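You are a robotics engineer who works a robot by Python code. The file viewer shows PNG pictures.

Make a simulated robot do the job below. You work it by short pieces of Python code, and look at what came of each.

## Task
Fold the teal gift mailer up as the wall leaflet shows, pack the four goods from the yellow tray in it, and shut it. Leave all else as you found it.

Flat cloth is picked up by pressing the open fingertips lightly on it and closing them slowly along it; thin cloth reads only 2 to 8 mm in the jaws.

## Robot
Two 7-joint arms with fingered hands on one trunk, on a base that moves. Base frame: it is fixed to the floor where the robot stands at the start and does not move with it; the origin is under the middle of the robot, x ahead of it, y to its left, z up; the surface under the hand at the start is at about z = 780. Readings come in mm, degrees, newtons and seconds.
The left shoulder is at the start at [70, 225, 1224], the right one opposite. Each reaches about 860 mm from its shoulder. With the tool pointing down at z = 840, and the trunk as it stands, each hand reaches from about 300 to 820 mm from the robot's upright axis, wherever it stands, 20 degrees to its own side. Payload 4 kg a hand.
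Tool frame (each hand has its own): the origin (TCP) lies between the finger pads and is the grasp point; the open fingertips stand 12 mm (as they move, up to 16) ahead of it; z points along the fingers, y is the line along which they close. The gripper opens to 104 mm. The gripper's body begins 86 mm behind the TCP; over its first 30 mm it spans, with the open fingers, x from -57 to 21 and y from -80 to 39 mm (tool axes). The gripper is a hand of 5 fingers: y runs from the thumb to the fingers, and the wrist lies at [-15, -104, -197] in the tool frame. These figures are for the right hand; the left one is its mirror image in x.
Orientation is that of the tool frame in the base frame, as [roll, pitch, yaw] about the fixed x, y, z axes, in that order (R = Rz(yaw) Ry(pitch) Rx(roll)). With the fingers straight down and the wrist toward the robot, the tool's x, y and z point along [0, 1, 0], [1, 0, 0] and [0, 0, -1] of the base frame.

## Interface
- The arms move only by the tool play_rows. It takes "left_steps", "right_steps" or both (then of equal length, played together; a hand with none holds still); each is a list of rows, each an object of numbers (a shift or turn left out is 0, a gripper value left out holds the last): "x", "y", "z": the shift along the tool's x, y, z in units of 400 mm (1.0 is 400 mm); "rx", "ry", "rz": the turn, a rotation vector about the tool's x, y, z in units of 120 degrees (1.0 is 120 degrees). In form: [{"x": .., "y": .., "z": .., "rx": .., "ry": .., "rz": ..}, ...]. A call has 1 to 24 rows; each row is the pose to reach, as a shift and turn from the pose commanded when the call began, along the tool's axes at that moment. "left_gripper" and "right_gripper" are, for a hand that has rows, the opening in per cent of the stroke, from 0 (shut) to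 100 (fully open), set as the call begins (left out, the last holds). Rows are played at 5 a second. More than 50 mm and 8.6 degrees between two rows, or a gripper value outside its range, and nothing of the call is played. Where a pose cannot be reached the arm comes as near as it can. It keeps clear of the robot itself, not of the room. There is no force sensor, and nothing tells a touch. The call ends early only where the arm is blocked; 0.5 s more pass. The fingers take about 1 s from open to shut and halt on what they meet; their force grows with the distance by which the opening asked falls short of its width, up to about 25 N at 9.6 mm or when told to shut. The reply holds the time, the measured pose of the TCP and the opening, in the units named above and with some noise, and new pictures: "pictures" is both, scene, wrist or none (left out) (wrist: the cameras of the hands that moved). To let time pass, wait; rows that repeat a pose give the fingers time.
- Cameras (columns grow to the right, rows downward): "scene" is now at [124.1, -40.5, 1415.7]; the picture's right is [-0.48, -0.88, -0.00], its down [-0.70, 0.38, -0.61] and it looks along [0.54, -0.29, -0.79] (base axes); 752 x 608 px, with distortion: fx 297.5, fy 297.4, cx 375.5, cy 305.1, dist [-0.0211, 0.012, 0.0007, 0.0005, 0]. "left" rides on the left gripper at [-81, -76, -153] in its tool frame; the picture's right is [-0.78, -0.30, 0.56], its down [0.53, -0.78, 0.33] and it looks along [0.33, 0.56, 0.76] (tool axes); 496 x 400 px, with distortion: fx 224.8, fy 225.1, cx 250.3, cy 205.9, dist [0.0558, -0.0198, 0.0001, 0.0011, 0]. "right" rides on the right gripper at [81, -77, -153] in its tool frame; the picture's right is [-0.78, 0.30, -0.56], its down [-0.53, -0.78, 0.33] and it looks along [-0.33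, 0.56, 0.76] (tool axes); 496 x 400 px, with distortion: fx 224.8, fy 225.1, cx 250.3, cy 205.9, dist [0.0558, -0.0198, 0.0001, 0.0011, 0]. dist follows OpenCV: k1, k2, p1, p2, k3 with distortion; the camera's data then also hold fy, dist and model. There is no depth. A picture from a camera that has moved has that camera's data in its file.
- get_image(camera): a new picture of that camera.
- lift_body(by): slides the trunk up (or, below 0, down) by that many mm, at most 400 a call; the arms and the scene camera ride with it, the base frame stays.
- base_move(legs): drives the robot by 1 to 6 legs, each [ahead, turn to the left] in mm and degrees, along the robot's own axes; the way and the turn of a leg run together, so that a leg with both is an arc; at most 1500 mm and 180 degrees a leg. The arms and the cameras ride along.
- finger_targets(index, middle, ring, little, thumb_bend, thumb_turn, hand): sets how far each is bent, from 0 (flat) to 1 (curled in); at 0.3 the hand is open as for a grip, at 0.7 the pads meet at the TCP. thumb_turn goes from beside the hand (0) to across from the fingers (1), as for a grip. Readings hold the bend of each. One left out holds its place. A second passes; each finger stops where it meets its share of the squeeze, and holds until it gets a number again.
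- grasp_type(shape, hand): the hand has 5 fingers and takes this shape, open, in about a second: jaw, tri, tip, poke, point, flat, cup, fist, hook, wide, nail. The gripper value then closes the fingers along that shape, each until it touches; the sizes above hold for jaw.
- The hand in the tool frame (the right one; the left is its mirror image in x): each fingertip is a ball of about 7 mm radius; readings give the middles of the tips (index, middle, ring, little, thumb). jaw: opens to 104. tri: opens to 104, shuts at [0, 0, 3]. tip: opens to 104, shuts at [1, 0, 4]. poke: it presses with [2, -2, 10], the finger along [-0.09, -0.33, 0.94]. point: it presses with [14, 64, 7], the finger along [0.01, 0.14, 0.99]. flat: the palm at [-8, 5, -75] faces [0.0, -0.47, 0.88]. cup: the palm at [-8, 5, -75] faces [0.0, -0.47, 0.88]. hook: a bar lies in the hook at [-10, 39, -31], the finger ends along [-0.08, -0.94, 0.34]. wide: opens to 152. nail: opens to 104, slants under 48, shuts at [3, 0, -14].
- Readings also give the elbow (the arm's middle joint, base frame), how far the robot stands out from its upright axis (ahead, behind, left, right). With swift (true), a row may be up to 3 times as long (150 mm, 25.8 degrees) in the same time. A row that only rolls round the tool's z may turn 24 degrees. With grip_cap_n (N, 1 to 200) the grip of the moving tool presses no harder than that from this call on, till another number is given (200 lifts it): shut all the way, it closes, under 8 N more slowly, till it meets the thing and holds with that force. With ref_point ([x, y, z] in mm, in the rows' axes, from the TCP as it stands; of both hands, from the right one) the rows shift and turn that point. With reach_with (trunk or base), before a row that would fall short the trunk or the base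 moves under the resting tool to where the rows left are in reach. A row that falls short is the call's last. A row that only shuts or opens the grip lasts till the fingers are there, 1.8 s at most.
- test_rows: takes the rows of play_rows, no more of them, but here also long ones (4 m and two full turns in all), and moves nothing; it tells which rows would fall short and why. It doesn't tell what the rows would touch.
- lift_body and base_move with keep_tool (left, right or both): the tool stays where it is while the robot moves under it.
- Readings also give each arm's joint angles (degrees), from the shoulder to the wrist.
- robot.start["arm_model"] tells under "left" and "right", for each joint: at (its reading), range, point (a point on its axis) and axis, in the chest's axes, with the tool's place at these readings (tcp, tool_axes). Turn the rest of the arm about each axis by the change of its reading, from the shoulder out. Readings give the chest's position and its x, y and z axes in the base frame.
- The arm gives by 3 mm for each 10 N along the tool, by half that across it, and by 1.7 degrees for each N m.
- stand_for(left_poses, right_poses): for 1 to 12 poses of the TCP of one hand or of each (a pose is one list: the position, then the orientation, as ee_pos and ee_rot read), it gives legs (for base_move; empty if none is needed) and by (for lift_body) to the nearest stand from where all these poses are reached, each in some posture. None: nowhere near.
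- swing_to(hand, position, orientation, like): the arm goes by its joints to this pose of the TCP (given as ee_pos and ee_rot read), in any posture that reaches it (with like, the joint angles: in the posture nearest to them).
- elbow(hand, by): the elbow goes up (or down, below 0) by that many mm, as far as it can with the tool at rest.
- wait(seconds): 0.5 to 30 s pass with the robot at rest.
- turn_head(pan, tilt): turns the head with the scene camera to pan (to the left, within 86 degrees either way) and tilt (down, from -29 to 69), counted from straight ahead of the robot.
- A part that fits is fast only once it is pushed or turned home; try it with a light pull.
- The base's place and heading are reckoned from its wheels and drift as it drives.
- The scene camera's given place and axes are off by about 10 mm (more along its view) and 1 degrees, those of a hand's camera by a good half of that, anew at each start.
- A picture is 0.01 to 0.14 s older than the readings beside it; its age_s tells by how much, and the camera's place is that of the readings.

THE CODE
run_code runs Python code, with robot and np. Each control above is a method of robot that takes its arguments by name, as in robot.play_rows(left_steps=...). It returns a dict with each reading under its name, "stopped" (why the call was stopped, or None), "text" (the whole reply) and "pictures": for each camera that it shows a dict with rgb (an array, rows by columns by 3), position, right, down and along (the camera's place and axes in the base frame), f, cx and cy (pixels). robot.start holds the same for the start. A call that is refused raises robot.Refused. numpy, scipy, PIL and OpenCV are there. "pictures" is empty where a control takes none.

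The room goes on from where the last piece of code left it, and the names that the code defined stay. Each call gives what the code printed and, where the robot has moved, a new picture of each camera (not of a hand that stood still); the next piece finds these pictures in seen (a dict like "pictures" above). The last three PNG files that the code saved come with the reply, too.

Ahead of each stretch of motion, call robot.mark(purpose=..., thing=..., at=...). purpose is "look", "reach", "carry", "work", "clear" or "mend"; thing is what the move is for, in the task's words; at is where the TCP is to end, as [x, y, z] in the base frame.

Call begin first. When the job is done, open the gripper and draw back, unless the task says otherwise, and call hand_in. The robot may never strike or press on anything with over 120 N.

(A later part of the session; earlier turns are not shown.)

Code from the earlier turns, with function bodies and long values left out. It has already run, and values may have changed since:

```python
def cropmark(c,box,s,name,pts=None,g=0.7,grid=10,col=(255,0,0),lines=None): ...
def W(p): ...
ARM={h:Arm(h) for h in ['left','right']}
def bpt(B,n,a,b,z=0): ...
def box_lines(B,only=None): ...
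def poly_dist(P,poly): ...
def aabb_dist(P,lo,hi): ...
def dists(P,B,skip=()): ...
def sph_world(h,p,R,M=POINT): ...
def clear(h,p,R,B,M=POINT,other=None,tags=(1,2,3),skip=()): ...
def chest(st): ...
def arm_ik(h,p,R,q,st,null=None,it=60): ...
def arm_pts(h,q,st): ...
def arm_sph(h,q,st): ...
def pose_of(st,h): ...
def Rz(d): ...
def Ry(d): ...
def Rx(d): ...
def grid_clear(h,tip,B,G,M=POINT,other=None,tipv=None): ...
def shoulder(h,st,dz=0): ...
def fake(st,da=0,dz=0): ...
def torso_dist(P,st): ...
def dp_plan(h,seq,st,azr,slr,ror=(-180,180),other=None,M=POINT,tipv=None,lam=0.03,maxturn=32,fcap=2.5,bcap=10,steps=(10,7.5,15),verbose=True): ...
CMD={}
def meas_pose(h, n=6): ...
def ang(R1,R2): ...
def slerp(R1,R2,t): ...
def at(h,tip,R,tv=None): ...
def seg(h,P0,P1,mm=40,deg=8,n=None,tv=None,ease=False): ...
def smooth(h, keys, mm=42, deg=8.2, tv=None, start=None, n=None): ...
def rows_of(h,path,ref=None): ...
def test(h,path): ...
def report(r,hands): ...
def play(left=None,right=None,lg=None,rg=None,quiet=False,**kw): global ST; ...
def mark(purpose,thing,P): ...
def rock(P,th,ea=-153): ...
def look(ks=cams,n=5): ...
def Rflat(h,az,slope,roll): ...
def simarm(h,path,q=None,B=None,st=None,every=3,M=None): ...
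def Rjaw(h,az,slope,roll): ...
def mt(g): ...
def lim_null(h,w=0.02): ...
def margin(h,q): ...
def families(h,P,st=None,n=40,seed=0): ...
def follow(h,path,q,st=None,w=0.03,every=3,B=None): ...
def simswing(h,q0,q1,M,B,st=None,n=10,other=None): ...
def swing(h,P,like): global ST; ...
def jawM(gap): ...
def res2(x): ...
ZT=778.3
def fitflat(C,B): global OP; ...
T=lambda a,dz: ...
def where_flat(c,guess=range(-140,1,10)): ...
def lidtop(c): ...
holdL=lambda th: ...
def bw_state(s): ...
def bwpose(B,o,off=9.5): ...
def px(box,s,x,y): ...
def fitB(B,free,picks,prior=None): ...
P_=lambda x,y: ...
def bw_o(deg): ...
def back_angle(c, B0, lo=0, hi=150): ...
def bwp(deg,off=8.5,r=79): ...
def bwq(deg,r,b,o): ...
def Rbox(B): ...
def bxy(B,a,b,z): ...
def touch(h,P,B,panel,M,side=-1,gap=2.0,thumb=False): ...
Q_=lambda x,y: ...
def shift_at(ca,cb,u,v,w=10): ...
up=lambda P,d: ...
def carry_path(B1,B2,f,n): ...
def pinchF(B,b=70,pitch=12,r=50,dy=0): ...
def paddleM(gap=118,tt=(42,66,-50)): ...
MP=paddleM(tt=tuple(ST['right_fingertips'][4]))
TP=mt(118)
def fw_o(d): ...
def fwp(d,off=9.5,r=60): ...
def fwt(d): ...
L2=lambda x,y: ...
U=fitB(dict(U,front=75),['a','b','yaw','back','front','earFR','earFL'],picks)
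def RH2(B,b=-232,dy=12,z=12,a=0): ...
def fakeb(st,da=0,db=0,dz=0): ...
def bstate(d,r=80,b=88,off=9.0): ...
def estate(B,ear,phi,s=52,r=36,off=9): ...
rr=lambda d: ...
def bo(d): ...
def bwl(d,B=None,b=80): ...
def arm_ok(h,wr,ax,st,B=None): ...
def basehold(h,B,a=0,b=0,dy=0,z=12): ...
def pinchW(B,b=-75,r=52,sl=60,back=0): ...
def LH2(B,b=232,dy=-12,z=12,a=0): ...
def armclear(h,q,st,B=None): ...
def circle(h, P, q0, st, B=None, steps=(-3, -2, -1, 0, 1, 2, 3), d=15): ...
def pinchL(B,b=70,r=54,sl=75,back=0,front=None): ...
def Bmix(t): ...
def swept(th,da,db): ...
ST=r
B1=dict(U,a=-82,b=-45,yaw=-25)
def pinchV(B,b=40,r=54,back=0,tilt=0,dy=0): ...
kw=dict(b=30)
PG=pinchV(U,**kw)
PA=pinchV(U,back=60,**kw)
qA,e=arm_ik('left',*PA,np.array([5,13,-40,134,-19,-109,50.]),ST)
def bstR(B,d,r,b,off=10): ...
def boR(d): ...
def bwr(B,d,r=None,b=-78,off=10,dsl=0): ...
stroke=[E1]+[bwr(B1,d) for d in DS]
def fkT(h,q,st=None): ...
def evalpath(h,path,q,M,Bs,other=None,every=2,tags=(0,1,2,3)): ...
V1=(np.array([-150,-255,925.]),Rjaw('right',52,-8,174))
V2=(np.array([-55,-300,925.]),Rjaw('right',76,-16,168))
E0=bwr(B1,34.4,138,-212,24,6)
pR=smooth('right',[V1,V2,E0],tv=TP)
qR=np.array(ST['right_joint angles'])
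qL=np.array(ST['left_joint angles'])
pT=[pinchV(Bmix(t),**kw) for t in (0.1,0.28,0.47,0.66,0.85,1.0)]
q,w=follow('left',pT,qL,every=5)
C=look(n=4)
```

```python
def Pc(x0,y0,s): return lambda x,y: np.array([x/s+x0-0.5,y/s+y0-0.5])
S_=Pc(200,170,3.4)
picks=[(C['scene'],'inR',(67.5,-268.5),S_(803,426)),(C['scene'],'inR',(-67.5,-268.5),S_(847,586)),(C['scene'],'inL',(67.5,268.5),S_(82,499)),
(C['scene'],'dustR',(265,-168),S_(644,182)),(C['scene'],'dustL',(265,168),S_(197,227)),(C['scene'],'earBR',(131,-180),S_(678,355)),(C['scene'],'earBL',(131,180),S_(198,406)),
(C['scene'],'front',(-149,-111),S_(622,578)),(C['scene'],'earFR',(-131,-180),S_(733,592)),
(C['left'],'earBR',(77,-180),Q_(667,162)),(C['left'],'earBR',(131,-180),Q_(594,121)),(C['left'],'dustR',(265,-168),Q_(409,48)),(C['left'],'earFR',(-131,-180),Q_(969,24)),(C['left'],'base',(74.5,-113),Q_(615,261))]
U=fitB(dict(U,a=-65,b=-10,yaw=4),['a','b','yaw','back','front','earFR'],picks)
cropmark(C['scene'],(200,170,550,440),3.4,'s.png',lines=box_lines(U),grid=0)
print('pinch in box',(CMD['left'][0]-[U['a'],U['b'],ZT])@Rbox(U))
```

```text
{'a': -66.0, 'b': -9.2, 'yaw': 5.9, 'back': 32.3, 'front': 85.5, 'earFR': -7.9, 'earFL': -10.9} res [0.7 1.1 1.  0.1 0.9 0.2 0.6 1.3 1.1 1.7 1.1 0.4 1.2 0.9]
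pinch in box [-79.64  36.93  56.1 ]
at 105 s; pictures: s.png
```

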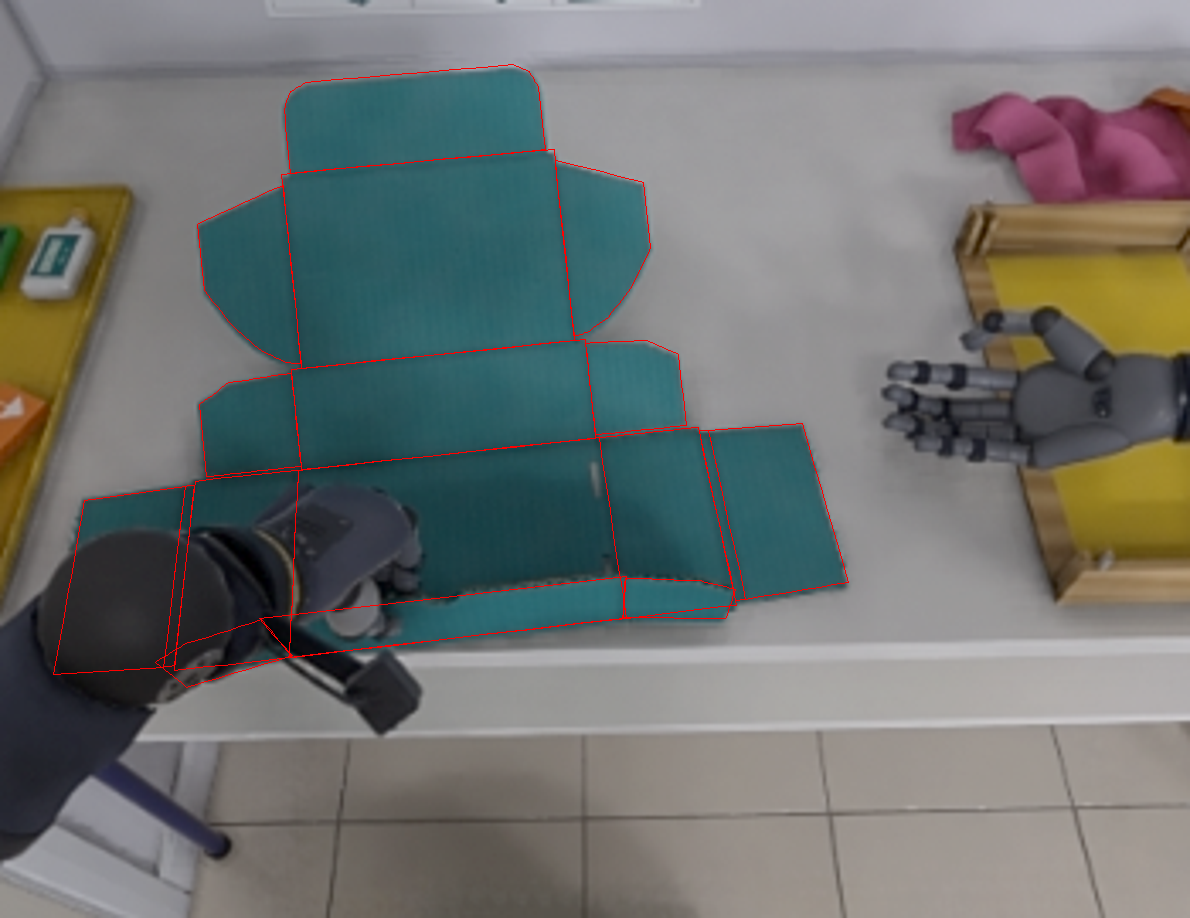

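```python
qR=np.array(ST['right_joint angles']); qL=np.array(ST['left_joint angles'])
pv=CMD['left'][0][:2].copy(); pb=np.array([-79.6,36.9])
def Bpiv(yw): 
    c=pv-Rz(yw)[:2,:2]@pb; return dict(U,a=c[0],b=c[1],yaw=yw)
def pull(yw,a,b,z,az,sl=-20,ro=168): return at('right',bxy(Bpiv(yw),a,b,z),Rjaw('right',az,sl,ro),TP)
for a,b,z,az,sl in ((168,-138,36,82,-18),(168,-145,36,78,-16),(172,-145,36,72,-14)):
    P=pull(5.9,a,b,z,az,sl); q,e=arm_ik('right',*P,qR,ST); print(a,b,z,az,q.round(),round(e,1),armclear('right',q,ST),clear('right',*P,U,MP,tags=(0,1,2,3)), np.linalg.norm(arm_pts('right',q,ST)[2]-shoulder('right',ST)).round())
    for da in (10,20,30): print('    ',da,clear('right',*pull(5.9,a-da,b,z,az,sl),U,MP,tags=(0,1,2,3))[:2])
```

```text
168 -138 36 82 [ 42.  12. -29.  39. 104. -64.  71.] 0.0 [(60, 'rackF'), (64, 'torso')] [(-6.1, 'earBR', 1), (8.0, 'table', 1), (11.1, 'dustR', 0)] 616.0
     10 [(-9.3, 'earBR', 1), (8.0, 'table', 1)]
     20 [(-8.6, 'earBR', 1), (7.9, 'dustR', 0)]
     30 [(-9.7, 'earBR', 1), (7.2, 'dustR', 0)]
168 -145 36 78 [ 38.  14. -30.  49. 101. -58.  79.] 0.0 [(56, 'rackF'), (65, 'torso')] [(-6.1, 'earBR', 1), (9.3, 'table', 1), (13.2, 'dustR', 0)] 599.0
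     10 [(-9.7, 'earBR', 1), (9.3, 'table', 1)]
     20 [(-8.3, 'earBR', 1), (9.3, 'table', 1)]
     30 [(-9.5, 'earBR', 1), (9.3, 'table', 1)]
172 -145 36 72 [ 35.  16. -32.  58.  96. -49.  89.] 0.0 [(58, 'rackF'), (65, 'torso')] [(-10.0, 'earBR', 1), (10.6, 'table', 1), (13.2, 'dustR', 0)] 579.0
     10 [(-8.6, 'earBR', 1), (10.6, 'table', 1)]
     20 [(-8.2, 'earBR', 1), (10.6, 'table', 1)]
     30 [(-10.1, 'earBR', 1), (10.6, 'table', 1)]
at 105 s; pictures: none, as the robot has not moved
```

```python
def pullc(yw,gap,b=-135,z=38,az=80,sl=-18,ro=170):
    Bx=Bpiv(yw); a=215
    while clear('right',*pull(yw,a,b,z,az,sl,ro),Bx,MP,tags=(0,1,2,3),skip=('table','dustR','lid','rack0','rackF','inR','outR','rimR'))[0][0]>gap: a-=0.5
    return a,pull(yw,a,b,z,az,sl,ro)
a_,Pst=pullc(5.9,7); print(a_)
Ppre=pull(5.9,a_+2,-200,42,82,-20,168)
YW=(5,0,-6,-12,-18,-23,-26)
pp=[]
for yw in YW:
    a_,P=pullc(yw,-2,az=np.interp(yw,[-26,6],[84,80]),sl=np.interp(yw,[-26,6],[-24,-18])); pp.append(P); print(yw,a_,P[0].round(),clear('right',*P,Bpiv(yw),MP,tags=(0,1,2,3)))
pin=smooth('right',[Ppre,Pst],tv=TP)
q=evalpath('right',pin,qR,MP,[U]); q,w=follow('right',pp,q,every=3); print(w)
print(test('right',pin+pp))
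```

```text
193.5
5 182.0 [ 123. -151.  872.] [(-2.0, 'earBR', 1), (10.0, 'table', 1), (12.8, 'dustR', 0)]
0 173.5 [ 101. -176.  872.] [(-2.3, 'earBR', 1), (9.3, 'dustR', 0), (9.5, 'table', 1)]
-6 163.0 [  71. -201.  871.] [(-2.2, 'earBR', 1), (8.1, 'dustR', 0), (8.8, 'table', 1)]
-12 154.5 [  41. -223.  871.] [(-2.0, 'earBR', 1), (4.9, 'dustR', 0), (8.2, 'table', 1)]
-18 153.0 [  16. -243.  870.] [(-2.0, 'earBR', 0), (4.6, 'dustR', 0), (7.5, 'table', 1)]
-23 152.0 [  -5. -257.  870.] [(-2.2, 'earBR', 0), (4.5, 'dustR', 0), (7.0, 'table', 1)]
-26 151.5 [ -19. -264.  869.] [(-2.2, 'earBR', 0), (-1.7, 'rackF', 2), (4.4, 'dustR', 0)]
   0 [ 32.  30. -18.  47. 114. -84.  63.] err 0.0 elbow [-316. -496.  988.] (29, 'rackF')
   2 [ 48.  20. -20.  21. 108. -85.  56.] err 0.0 elbow [-238. -443. 1028.] (57, 'rack0')
   4 [ 50.  14. -21.  21. 104. -77.  60.] err 18.4 elbow [-223. -409. 1031.] (67, 'rack0')
   6 [ 57.   5. -20.   7. 101. -71.  57.] err 0.4 elbow [-196. -358. 1059.] (69, 'rack0')
   7 [ 49.   6. -22.  25.  98. -67.  68.] err 0.0 elbow [-222. -363. 1020.] (62, 'torso')
n 8 margin 1 hand (7.0, 'earBR', 1) 7
   0 [ 44.   8. -22.  35.  97. -66.  72.] err 0.0 elbow [-243. -377.  999.] (61, 'torso')
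   3 [ 27.  20. -16.  59. 101. -72.  77.] err 0.0 elbow [-326. -442.  953.] (17, 'rackF')
   6 [ 16.  25. -11.  69. 106. -77.  75.] err 0.0 elbow [-380. -471.  941.] (-2, 'rackF')
31.385938385342033
right hand would fall short: row 4, 5, 6 (row 4: the arm is stretched; short by 8.0 mm and 0.0 degrees; another posture of the arm reaches the last pose; with reach_with the robot looks for a place from which the rows are in reach)
at 105 s; pictures: scene
```

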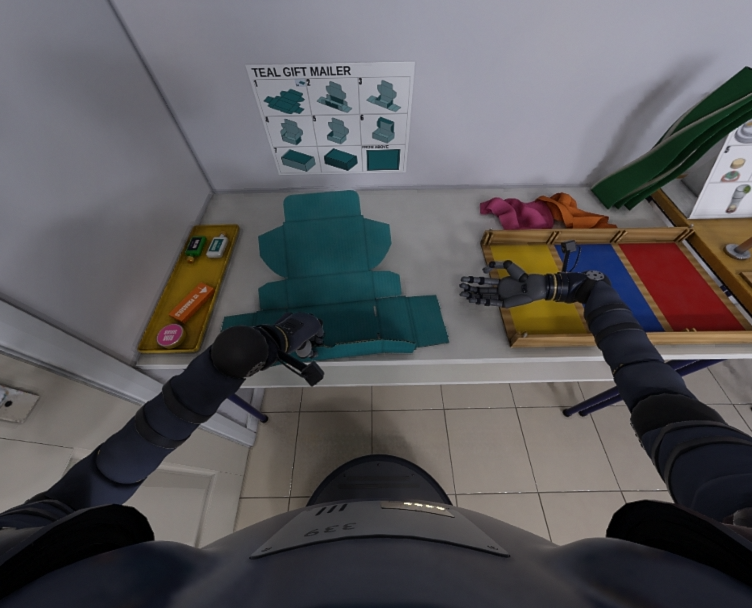

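```python
a_,Pst=pullc(5.9,7,b=-138,az=70,sl=-10); print(a_)
Ppre=pull(5.9,a_-6,-190,44,72,-11,168)
pp=[]
for yw in YW:
    a_,P=pullc(yw,-2,b=np.interp(yw,[-26,6],[-130,-138]),az=np.interp(yw,[-26,6],[90,70]),sl=np.interp(yw,[-26,6],[-20,-10])); pp.append(P); print(yw,a_,P[0].round(),clear('right',*P,Bpiv(yw),MP,tags=(0,1,2,3)))
pin=smooth('right',[Ppre,Pst],tv=TP)
q=evalpath('right',pin,qR,MP,[U]); q,w=follow('right',pp,q,every=3); print(w)
print(test('right',pin+pp))
```

```text
204.0
5 191.5 [ 132. -145.  875.] [(-2.1, 'earBR', 1), (14.9, 'table', 1), (15.7, 'dustR', 0)]
0 183.0 [ 110. -170.  874.] [(-2.1, 'earBR', 1), (13.0, 'dustR', 0), (13.9, 'table', 1)]
-6 172.0 [  80. -196.  874.] [(-2.3, 'earBR', 1), (8.9, 'dustR', 0), (12.7, 'table', 1)]
-12 161.5 [  49. -217.  873.] [(-2.3, 'earBR', 1), (7.3, 'dustR', 0), (11.6, 'table', 1)]
-18 153.0 [  19. -235.  872.] [(-2.1, 'earBR', 0), (3.7, 'dustR', 0), (10.4, 'table', 1)]
-23 152.0 [  -2. -249.  872.] [(-2.0, 'earBR', 0), (3.3, 'dustR', 0), (9.5, 'table', 1)]
-26 151.0 [ -14. -256.  871.] [(-2.1, 'earBR', 0), (2.9, 'dustR', 0), (9.0, 'table', 1)]
   0 [ 30.  31. -18.  51. 114. -82.  66.] err 0.0 elbow [-324. -500.  985.] (31, 'rackF')
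   2 [ 38.  24. -20.  44. 107. -75.  69.] err 0.0 elbow [-282. -466.  995.] (53, 'rackF')
   4 [ 42.  18. -23.  43.  99. -65.  77.] err 0.0 elbow [-259. -431.  999.] (69, 'rackF')
   6 [ 40.  13. -28.  50.  90. -54.  90.] err 0.0 elbow [-259. -403.  989.] (66, 'torso')
   7 [ 41.  11. -30.  50.  88. -52.  94.] err 0.0 elbow [-257. -391.  988.] (62, 'torso')
n 8 margin 33 hand (7.0, 'earBR', 1) 7
   0 [ 38.  13. -30.  55.  87. -52.  95.] err 0.0 elbow [-270. -402.  979.] (63, 'torso')
   3 [ 28.  23. -22.  64.  99. -67.  83.] err 0.0 elbow [-323. -457.  961.] (39, 'rackF')
   6 [ 23.  27. -19.  65. 107. -79.  75.] err 0.0 elbow [-352. -481.  957.] (19, 'rackF')
36.1195961887302
every row is in reach
at 105 s; pictures: scene
```

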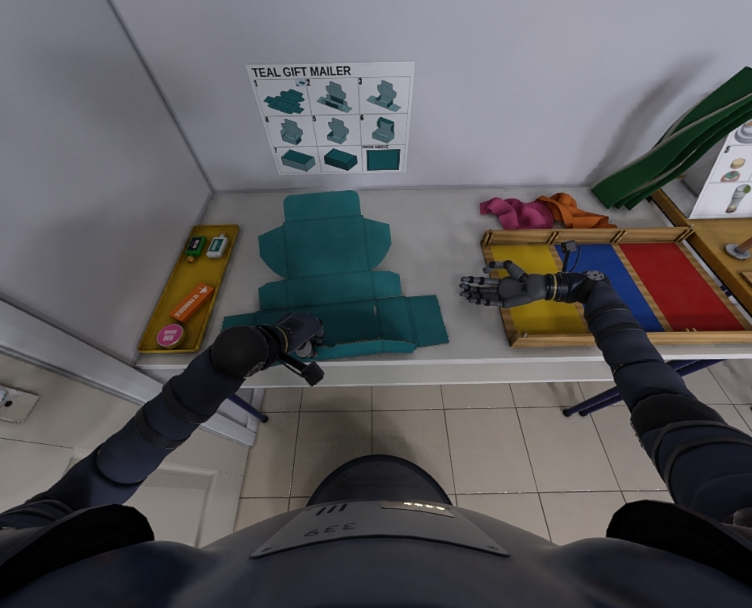

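```python
CMD['right']=(CMD['right'][0]+[-1.5,-0.6,2.0],CMD['right'][1])
pin=smooth('right',[Ppre,Pst],tv=TP)
mark('work','teal gift mailer',pp[-1])
play(right=pin+pp)
C=look(n=4); B1=Bpiv(-25)
cropmark(C['scene'],(200,170,550,440),3.4,'s.png',lines=box_lines(B1),grid=0)
cropmark(C['left'],(0,0,496,400),2.4,'l.png',lines=box_lines(B1),grid=0)
```

```text
stopped: None t 108.3 chest z 1222.9
  right tcp [ -15.6 -257.   872.6] off [-1.3 -1.   1.3] 0.3 deg w 49.3 idx [   0.  -235.3  820.9] thumb [  29.8 -292.1  823.4] elbow [-353. -494.  964.] 
     q [23.4, 30.2, -23.6, 66.0, 111.0, -75.8, 74.7] bend [0.3, 0.3, 0.25, 0.3, 1.0, 0.2]
at 108 s; pictures: scene, right, s.png, l.png
```

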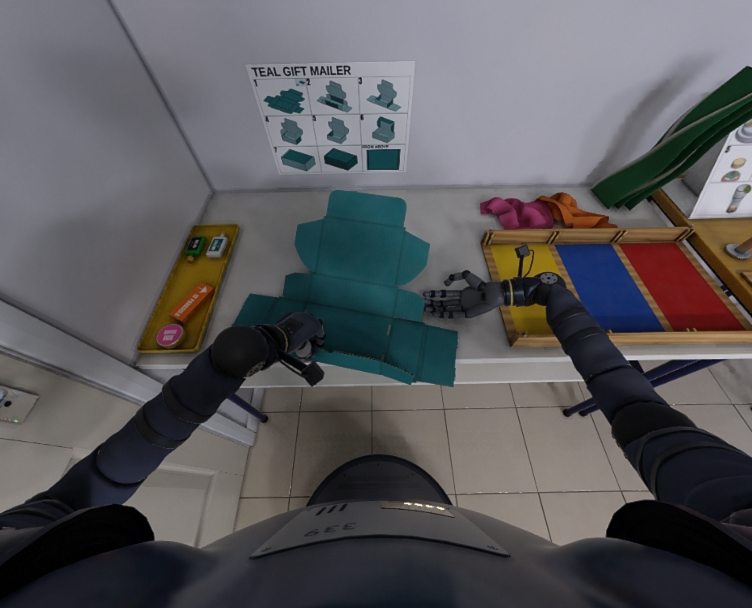

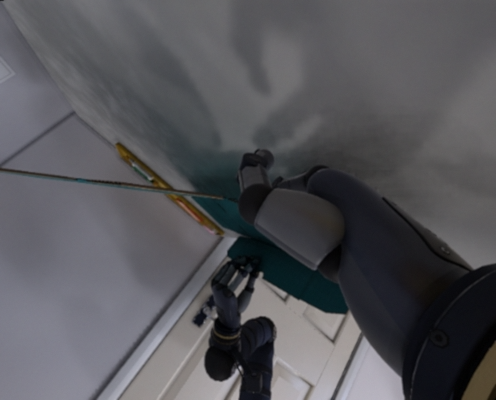

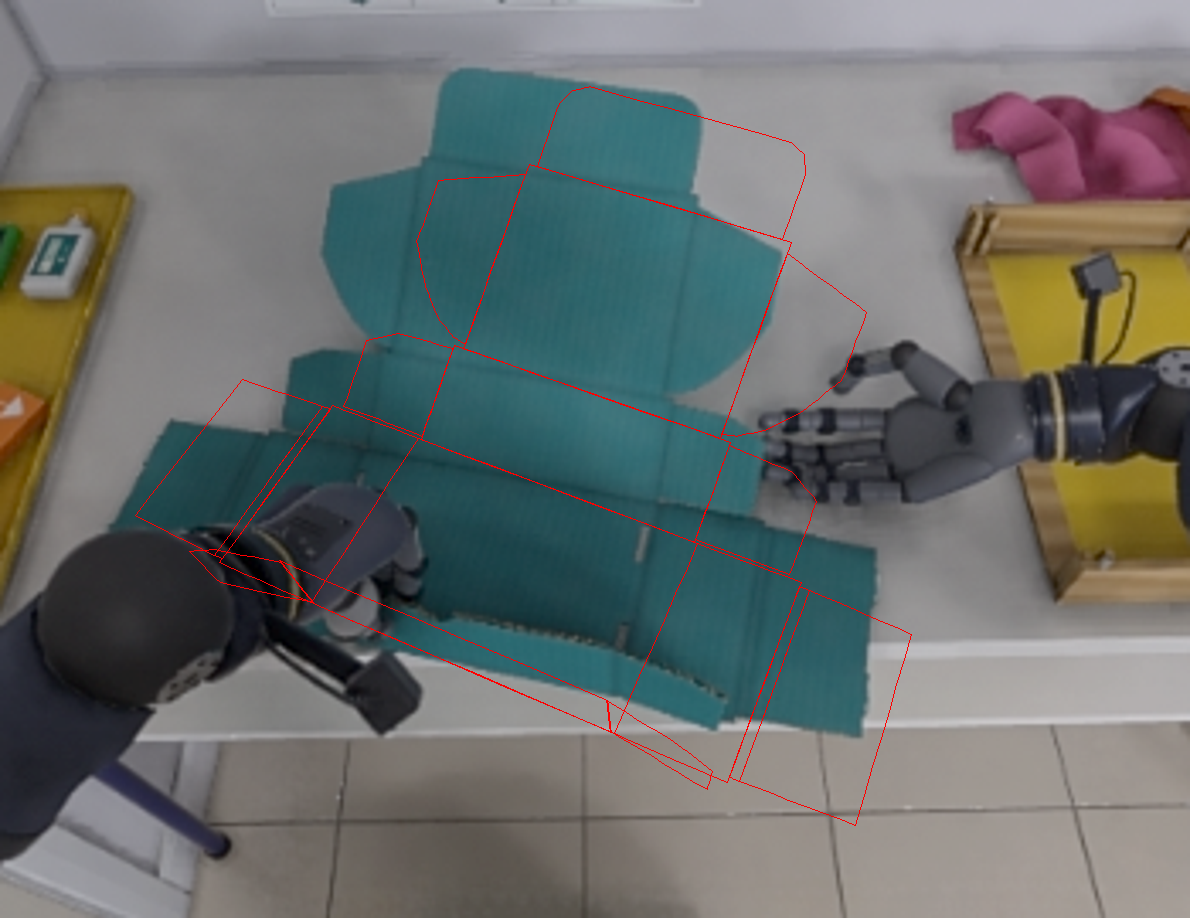

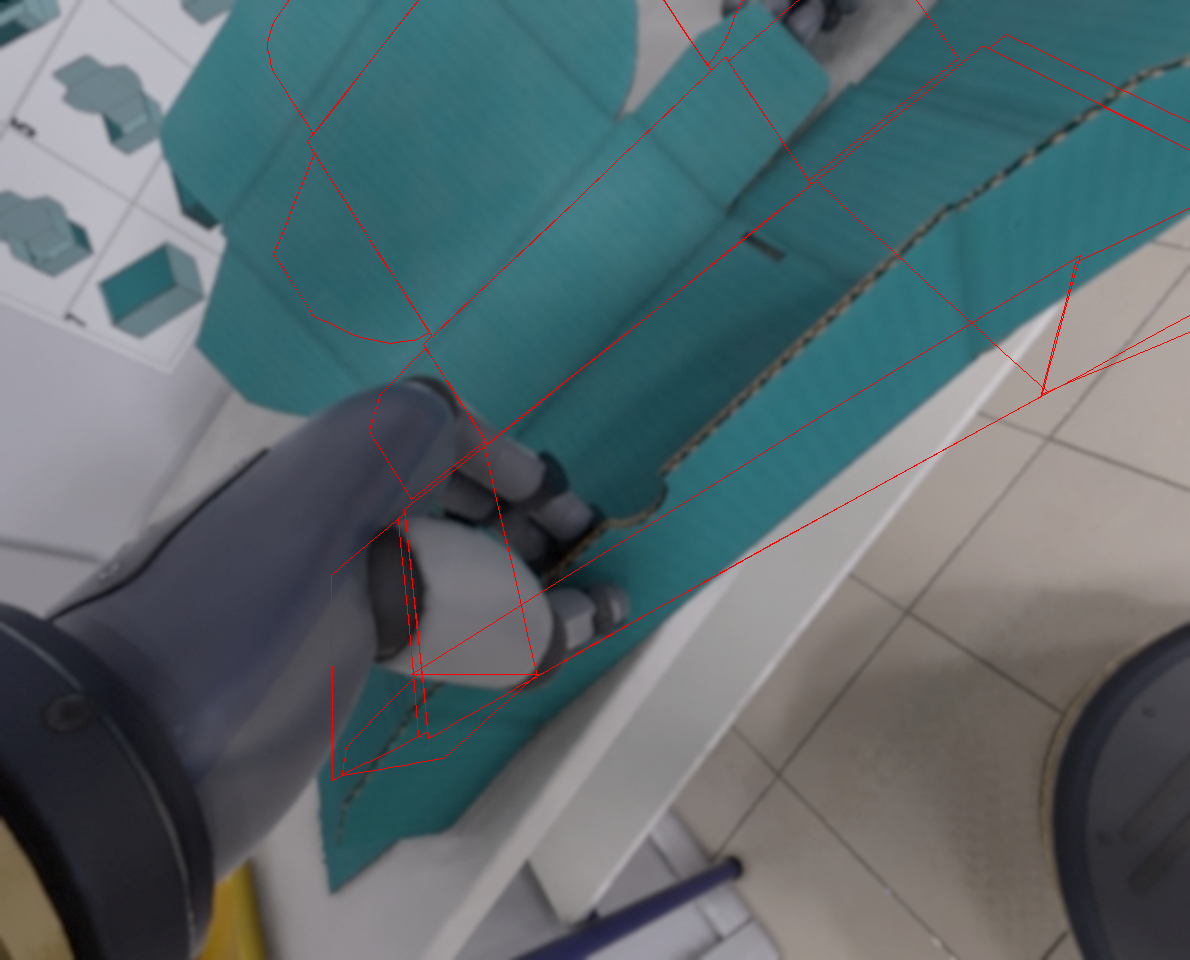

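```python
picks=[(C['scene'],'inR',(67.5,-268.5),S_(877,548)),(C['scene'],'inR',(-67.5,-268.5),S_(862,736)),(C['scene'],'inL',(67.5,268.5),S_(170,421)),
(C['scene'],'dustR',(265,-168),S_(781,252)),(C['scene'],'dustL',(265,168),S_(331,186)),(C['scene'],'earBR',(77,-180),S_(755,510)),(C['scene'],'earBL',(131,180),S_(290,358)),
(C['scene'],'front',(-149,-111),S_(622,649)),(C['scene'],'earFR',(-131,-180),S_(725,697)),(C['scene'],'lid',(296.5,-102.5),S_(698,195)),(C['scene'],'lid',(296.5,102.5),S_(422,157)),
(C['left'],'earBR',(77,-180),Q_(831,78)),(C['left'],'earBR',(131,-180),Q_(750,2)),(C['left'],'front',(-149,-111),Q_(948,207)),(C['left'],'base',(74.5,-113),Q_(728,213)),(C['left'],'earFL',(-131,180),Q_(333,890))]
U=fitB(dict(U,a=-65,b=-30,yaw=-12),['a','b','yaw','back','front','earFR','earBR','earFL'],picks)
cropmark(C['scene'],(200,170,550,440),3.4,'s.png',lines=box_lines(U),grid=0)
cropmark(C['left'],(0,0,496,400),2.4,'l.png',lines=box_lines(U),grid=0)
print('pinch in box',(CMD['left'][0]-[U['a'],U['b'],ZT])@Rbox(U), pose_of(ST,'left')[0]-CMD['left'][0],ST['left_bend'])
print(clear('right',*pose_of(ST,'right'),U,MP,tags=(0,1,2,3)))
```

```text
{'a': -84.5, 'b': -28.6, 'yaw': -13.1, 'back': 34.5, 'front': 92.2, 'earFR': -8.7, 'earFL': -19.6, 'earBR': 16.9} res [0.8 0.8 0.7 0.4 1.  2.8 0.9 1.9 0.3 0.6 0.5 1.5 0.5 1.4 1.7 6.6]
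pinch in box [-73.7   32.08  56.1 ] [-0.26  0.37  0.7 ] [0.7, 0.71, 0.72, 0.72, 0.7, 1.0]
[(4.5, 'earBR', 0), (10.3, 'table', 1), (19.6, 'inR', 1)]
at 108 s; pictures: s.png, l.png
```

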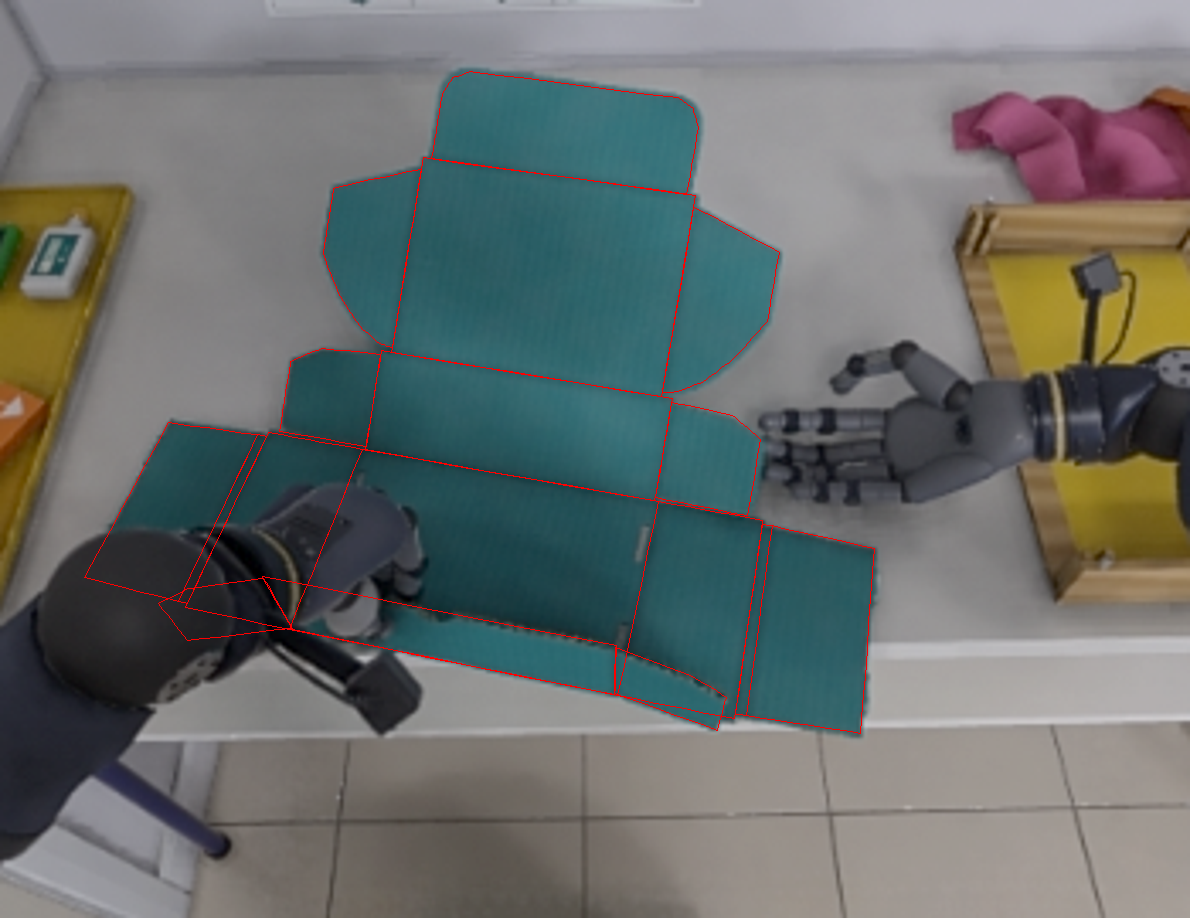

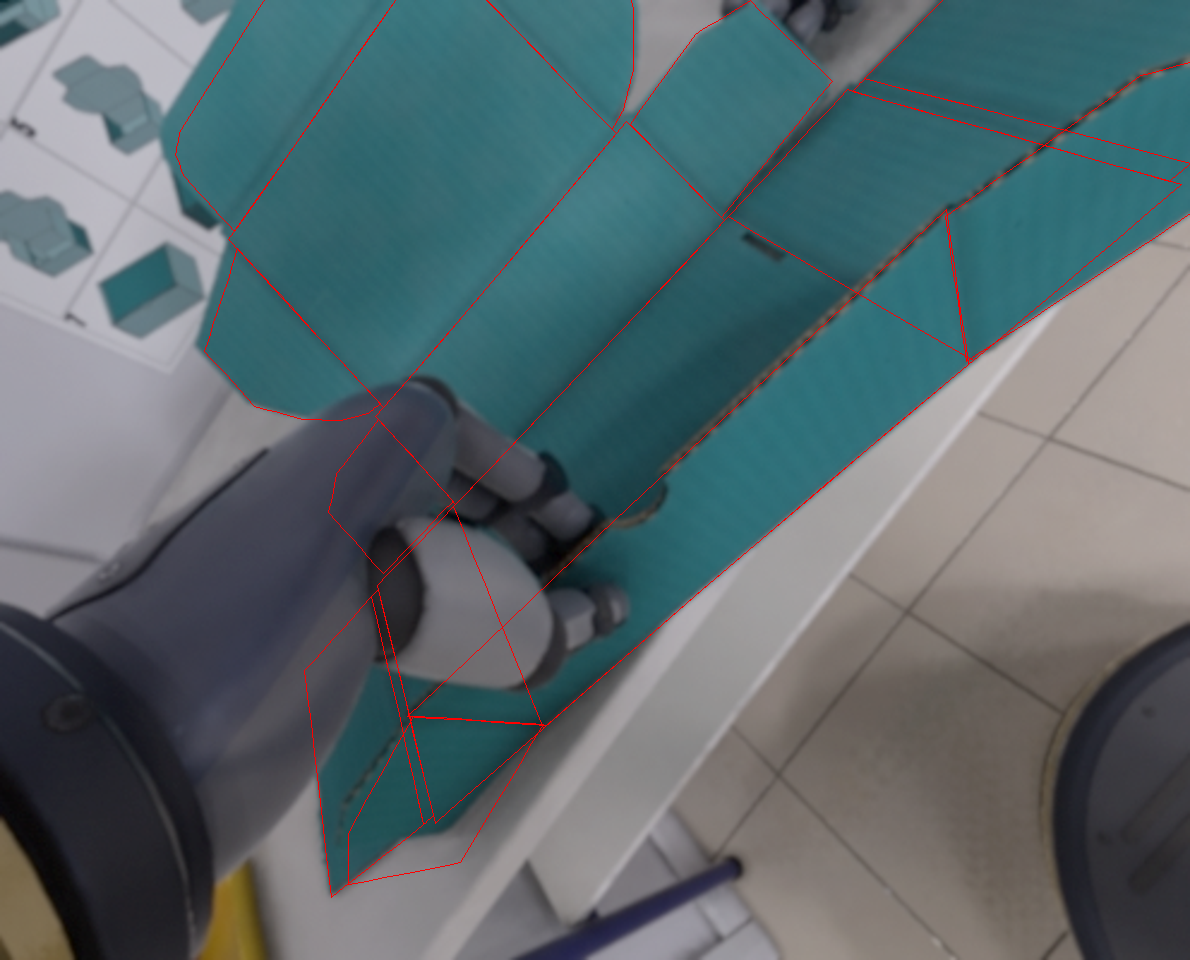

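```python
U['earFL']=-11; U1=dict(U,front=76)
HL=LH2(U1,b=236,dy=-8); oL=sph_world('left',*HL,jawM(118)); print(HL[0].round())
circle('left',HL,[12,25,-10,96,40,-69,-22],ST,steps=(1,))
for dz in (0,-70):
    print('dz',dz)
    seq=[bstR(U1,34.4,118,-135,16),bstR(U1,34.4,115,-85,12)]+[bstR(U1,d,np.interp(d,[52,70,90,138],[95,80,70,60]),-82,12) for d in (52,70,90,108,124,138)]
    par=dp_plan('right',seq,fakeb(ST,0,0,dz),(60,135),(-37.5,45),(105,196),other=oL,M=MP,tipv=TP,steps=(7.5,7.5,15))
```

```text
[-31. 201. 790.]
    [  8.  44. -16.  99.  46. -56.  -3.] [-422.  339.  985.] [(-8, 'handle'), (48, 'wall')]
    [  5.  29.  -1.  99.  40. -67. -16.] [-429.  276.  938.] [(68, 'handle'), (73, 'torso')]
    [  7.  12.  14.  99.  30. -77. -32.] [-416.  190.  906.] [(38, 'torso'), (115, 'handle')]
dz 0
cost 3.4
   [ 82.5 -30.  165. ] finger 11.5 body 24.1 arm 14 sw 70 [  61. -201.  833.]
   [ 82.5 -30.  165. ] finger 5.3 body 13.1 arm 19 sw 80 [  68. -151.  834.]
   [ 97.5 -22.5 150. ] finger 4.7 body 13.5 arm 44 sw 80 [  36. -141.  847.]
   [112.5  -7.5 150. ] finger 5.0 body 18.8 arm 43 sw 80 [   7. -134.  850.]
   [120.   0. 150.] finger 3.5 body 31.4 arm 41 sw 80 [ -19. -128.  849.]
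   [127.5   7.5 150. ] finger 3.8 body 44.6 arm 39 sw 80 [ -39. -123.  846.]
   [135.  15. 150.] finger 4.9 body 59.7 arm 37 sw 80 [ -55. -120.  838.]
   [135.  15. 150.] finger 2.2 body 66.4 arm 38 sw 80 [ -66. -117.  828.]
dz -70
cost 3.1
   [ 97.5 -22.5 165. ] finger 12.9 body 37.2 arm 28 sw 80 [  61. -201.  833.]
   [ 97.5 -30.  165. ] finger 8.5 body 19.5 arm 14 sw 50 [  68. -151.  834.]
   [105.  -22.5 165. ] finger 4.0 body 22.1 arm 30 sw 80 [  36. -141.  847.]
   [120. -15. 165.] finger 4.0 body 30.8 arm 17 sw 80 [   7. -134.  850.]
   [127.5  -7.5 165. ] finger 3.3 body 44.2 arm 17 sw 80 [ -19. -128.  849.]
   [135.   0. 165.] finger 4.2 body 59.1 arm 16 sw 80 [ -39. -123.  846.]
   [135.    7.5 165. ] finger 3.4 body 65.1 arm 22 sw 80 [ -55. -120.  838.]
   [135.  15. 165.] finger 3.3 body 70.6 arm 25 sw 80 [ -66. -117.  828.]
at 108 s; pictures: none, as the robot has not moved
```

```python
qL=np.array(ST['left_joint angles']); qR=np.array(ST['right_joint angles']); P0=CMD['left']
K1=(P0[0]+[0,2,40],P0[1])
pH=smooth('left',[K1,(HL[0]+[-25,-35,80],HL[1]),(HL[0]+[0,0,22],HL[1])])
evalpath('left',pH,qL,jawM(118),[U1],every=1)
HA=(HL[0]+[0,0,70],HL[1]); qH,e=arm_ik('left',*HA,np.array([8,28,0,103,42,-78,-14.]),ST); print(qH.round(),arm_pts('left',qH,ST)[1].round())
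q1,e=arm_ik('left',*K1,qL,ST); simswing('left',q1,qH,jawM(118),U1,n=6)
follow('left',[HL],qH,every=1)
for d in (110,125,138): print(d,clear('left',*HL,dict(U1,back=d),jawM(118),skip=('table','inL','rimL','outL')))
```

```text
0 [  7.  37. -33. 133.  21. -79.  26.] err 0.0 elbow [-424.  304.  956.] (35, 'handle')
   1 [  8.  40. -30. 133.  26. -78.  26.] err 0.0 elbow [-419.  321.  971.] (13, 'handle')
   2 [  9.  45. -27. 129.  32. -74.  24.] err 0.0 elbow [-419.  342.  989.] (-11, 'handle')
   3 [  9.  49. -24. 125.  37. -70.  21.] err 0.0 elbow [-418.  358. 1006.] (-28, 'handle')
   4 [ 10.  52. -22. 120.  43. -66.  17.] err 0.0 elbow [-416.  369. 1020.] (-39, 'handle')
   5 [ 12.  54. -21. 114.  47. -62.  13.] err 0.0 elbow [-412.  376. 1030.] (-46, 'handle')
   6 [ 12.  53. -22. 107.  49. -57.   8.] err 0.0 elbow [-412.  373. 1025.] (-43, 'handle')
   7 [ 12.  52. -24. 102.  49. -54.   4.] err 0.0 elbow [-411.  368. 1019.] (-38, 'handle')
n 8 margin 11 hand (15.2, 'earFL', 0) 3
[  9.  30.   3. 107.  41. -78. -12.] [-411.  281.  944.]
  0.0 [-149.   21.  874.] (46.2, 'front', 1) (36, 'handle')
  0.2 [-121.   48.  871.] (30.7, 'front', 1) (40, 'handle')
  0.3 [-95.  76. 869.] (23.8, 'front', 1) (45, 'handle')
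  0.5 [-74. 106. 867.] (30.8, 'earFL', 1) (49, 'handle')
  0.7 [-56. 138. 865.] (42.1, 'earFL', 1) (53, 'handle')
  0.8 [-42. 169. 863.] (59.3, 'earFL', 1) (57, 'handle')
  1.0 [-31. 201. 860.] (78.4, 'inL', 1) (60, 'handle')
   0 [  5.  28.   0.  99.  39. -68. -17.] err 0.0 elbow [-429.  268.  934.] (70, 'torso')
110 [(29.3, 'earBL', 1), (53.7, 'dustL', 2), (62.9, 'earFL', 1)]
125 [(30.0, 'earBL', 1), (34.6, 'dustL', 3), (49.8, 'lid', 3)]
138 [(24.6, 'dustL', 3), (32.0, 'earBL', 1), (41.2, 'lid', 3)]
at 108 s; pictures: none, as the robot has not moved
```

```python
def boR(d): return (np.interp(d,[35,52,70,90,108,138],[83,97,110,120,126,130]),np.interp(d,[35,52,70,90,108,138],[-29,-21,-9,0,7,16]),np.interp(d,[35,52,138],[165,156,152]))
rr=lambda d: np.interp(d,[35,52,70,90,138],[115,96,80,70,60])
def bwr(B,d,r=None,b=-82,off=12,dsl=0):
    az,sl,ro=boR(d); Bx=dict(B,back=d)
    return at('right',bpt(Bx,'back',74.5+(rr(d) if r is None else r),b,-off),Rjaw('right',az+B['yaw']+13,sl+dsl,ro),TP)
Ea=bwr(U1,34.4,116,-165,22,4); Eb=bwr(U1,34.4,116,-85,14,0)
pin=smooth('right',[Ea,Eb],tv=TP,mm=30)
evalpath('right',pin,qR,MP,[U1],every=2); print([clear('right',*P,U1,MP,tags=(0,1,2,3))[0] for P in pin])
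print(test('right',pin))
K1=(P0[0]+[0,2,54],P0[1]); HA=(HL[0]+[0,0,88],HL[1]); qH,e=arm_ik('left',*HA,qH,ST)
mark('clear','front wall of the teal gift mailer',K1)
play(left=[(P0[0]+[0,0,3],P0[1]),(P0[0]+[0,1,25],P0[1]),K1],lg=68)
mark('reach','left flap of the teal gift mailer',HL)
swing('left',HA,qH)
C=look(n=3)
cropmark(C['scene'],(200,170,550,440),3.4,'s.png',lines=box_lines(U1),grid=0)
cropmark(C['left'],(0,0,496,400),2.4,'l.png',lines=box_lines(U1),grid=0)
```

```text
0 [ 25.  28. -22.  62. 111. -76.  73.] err 0.0 elbow [-339. -484.  964.] (20, 'rackF')
   2 [ 29.  22. -17.  53. 111. -73.  67.] err 0.0 elbow [-317. -455.  962.] (13, 'rackF')
   4 [ 30.  16. -17.  52. 108. -70.  67.] err 0.0 elbow [-308. -421.  955.] (9, 'rackF')
   5 [ 29.  14. -17.  52. 107. -69.  67.] err 0.0 elbow [-307. -409.  952.] (9, 'rackF')
n 6 margin 37 hand (2.2, 'lid', 0) 5
[(9.2, 'earBR', 0), (13.1, 'table', 1), (15.7, 'dustR', 0), (8.7, 'dustR', 0), (5.1, 'dustR', 0), (2.2, 'lid', 0)]
every row is in reach
stopped: None t 109.4 chest z 1222.9
  left tcp [-149.5   20.9  887.6] off [-0.4 -0.4 -0.8] 0.2 deg w 38.7 idx [-123.6    2.4  883.5] thumb [-178.    35.3  884.7] elbow [-416.  302.  957.] 
     q [9.2, 36.5, -31.3, 136.1, 23.8, -83.8, 26.0] bend [0.52, 0.54, 0.54, 0.53, 0.58, 1.0]
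stopped: None t 111.0 chest z 1223.3
  left tcp [-30.8 201.6 878.5] off [0.2 0.4 0.2] 0.2 deg w 102.8 idx [ 19.4 176.5 875.5] thumb [-85.8 223.8 876.5] elbow [-403.  291.  949.] 
     q [10.1, 32.0, 2.0, 108.4, 42.2, -80.2, -10.4] bend [0.31, 0.3, 0.31, 0.31, 0.33, 0.98]
at 111 s; pictures: scene, left, s.png, l.png
```

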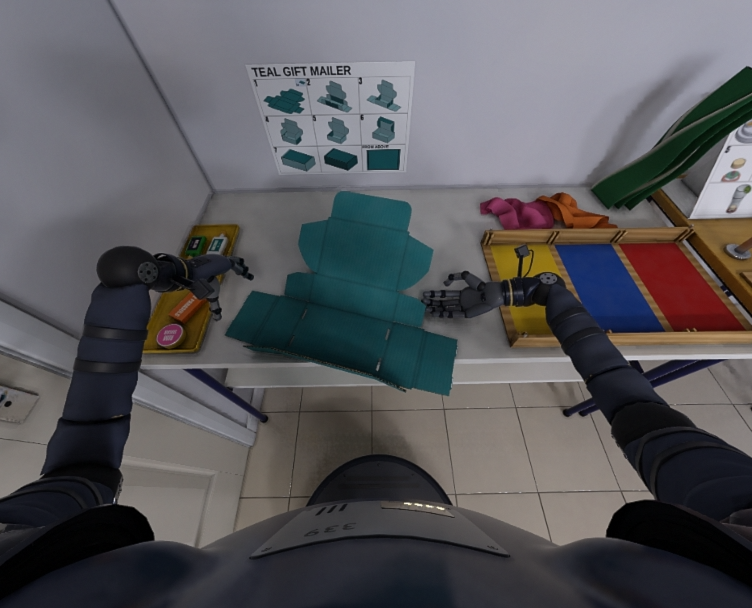

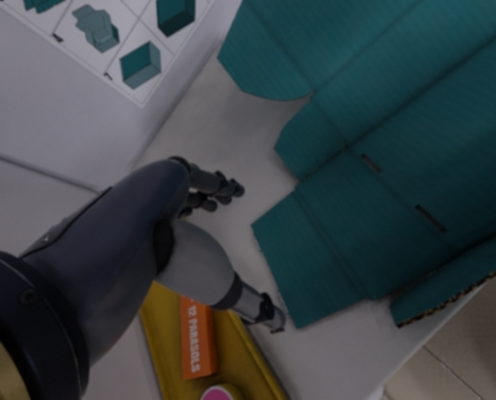

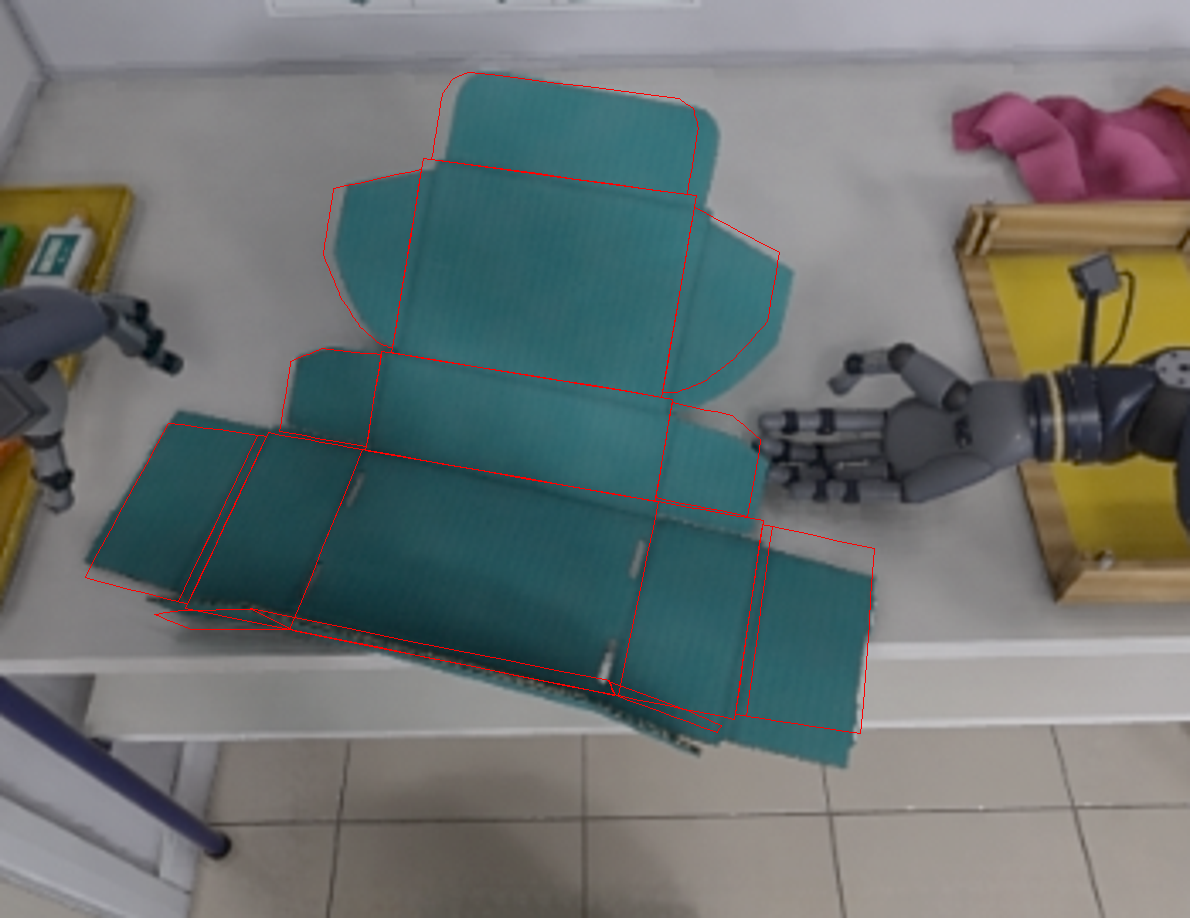

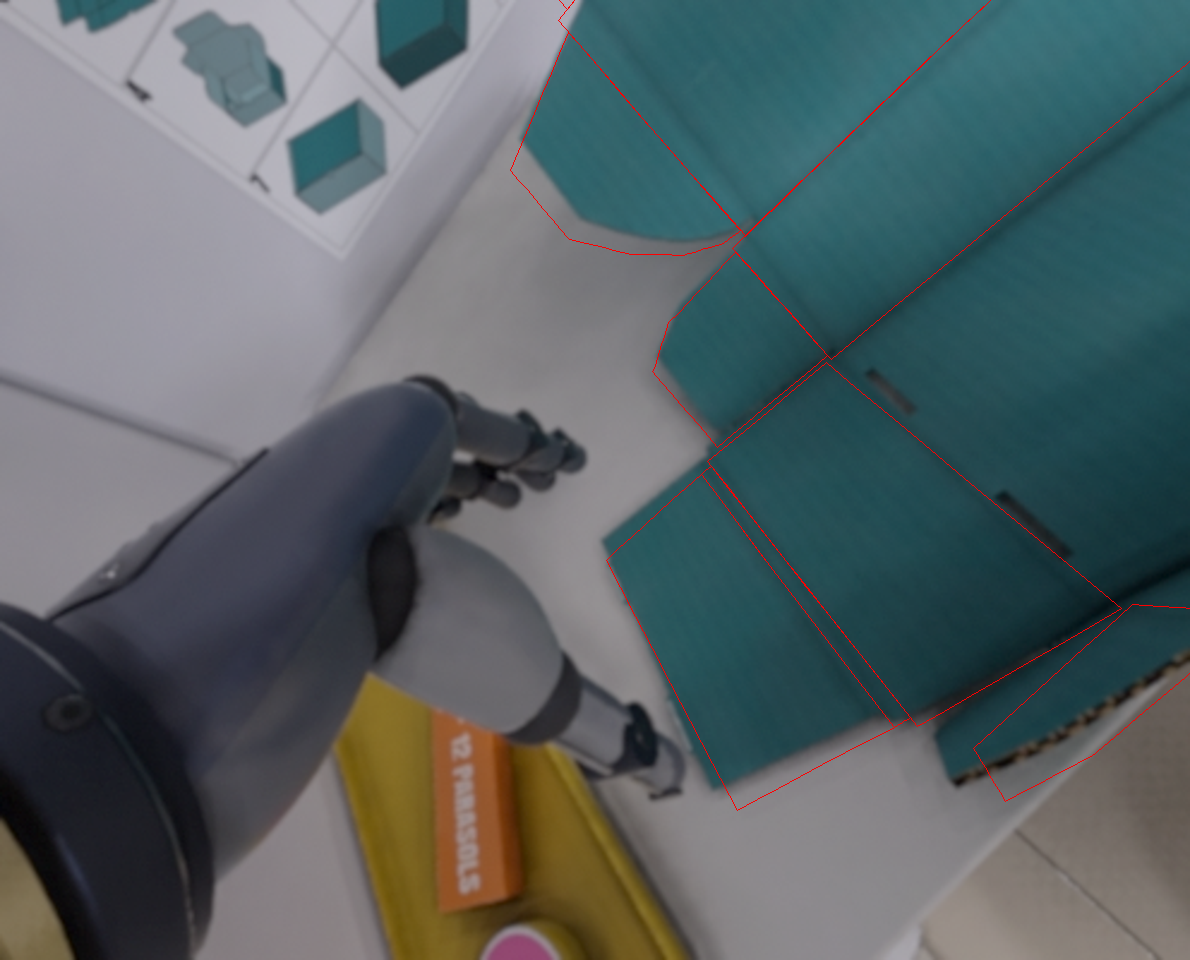

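```python
Cg1=C
picks=[(C['scene'],'inR',(67.5,-268.5),S_(873,577)),(C['scene'],'inR',(-67.5,-268.5),S_(846,768)),(C['scene'],'inL',(67.5,268.5),S_(178,411)),(C['scene'],'inL',(-67.5,268.5),S_(86,562)),
(C['scene'],'dustR',(265,-168),S_(794,270)),(C['scene'],'dustL',(265,168),S_(346,185)),(C['scene'],'earBR',(77,-180),S_(753,532)),
(C['scene'],'earFR',(-131,-180),S_(700,752)),(C['scene'],'earFL',(-131,180),S_(148,600)),
(C['left'],'inL',(67.5,268.5),Q_(603,542)),(C['left'],'inL',(-67.5,268.5),Q_(712,788)),(C['left'],'dustL',(265,168),Q_(521,141)),(C['left'],'earFL',(-131,180),Q_(956,784)),(C['left'],'earFL',(-77,180),Q_(934,733)),(C['left'],'earBL',(131,180),Q_(657,361))]
U=fitB(dict(U1,yaw=-17),['a','b','yaw','back','front','earFR','earBR','earFL'],picks,prior=dict(earFR=5,earFL=8,front=5))
cropmark(C['scene'],(200,170,550,440),3.4,'s.png',lines=box_lines(U),grid=0)
cropmark(C['left'],(0,0,496,400),2.4,'l.png',lines=box_lines(U),grid=0)
```

```text
{'a': -89.6, 'b': -25.8, 'yaw': -16.7, 'back': 36.6, 'front': 74.6, 'earFR': -8.9, 'earFL': -8.0, 'earBR': -8.8} res [0.8 0.9 0.4 0.1 0.3 0.8 0.8 1.  0.2 0.3 0.5 0.7 1.  0.3 1.3]
at 111 s; pictures: s.png, l.png
```

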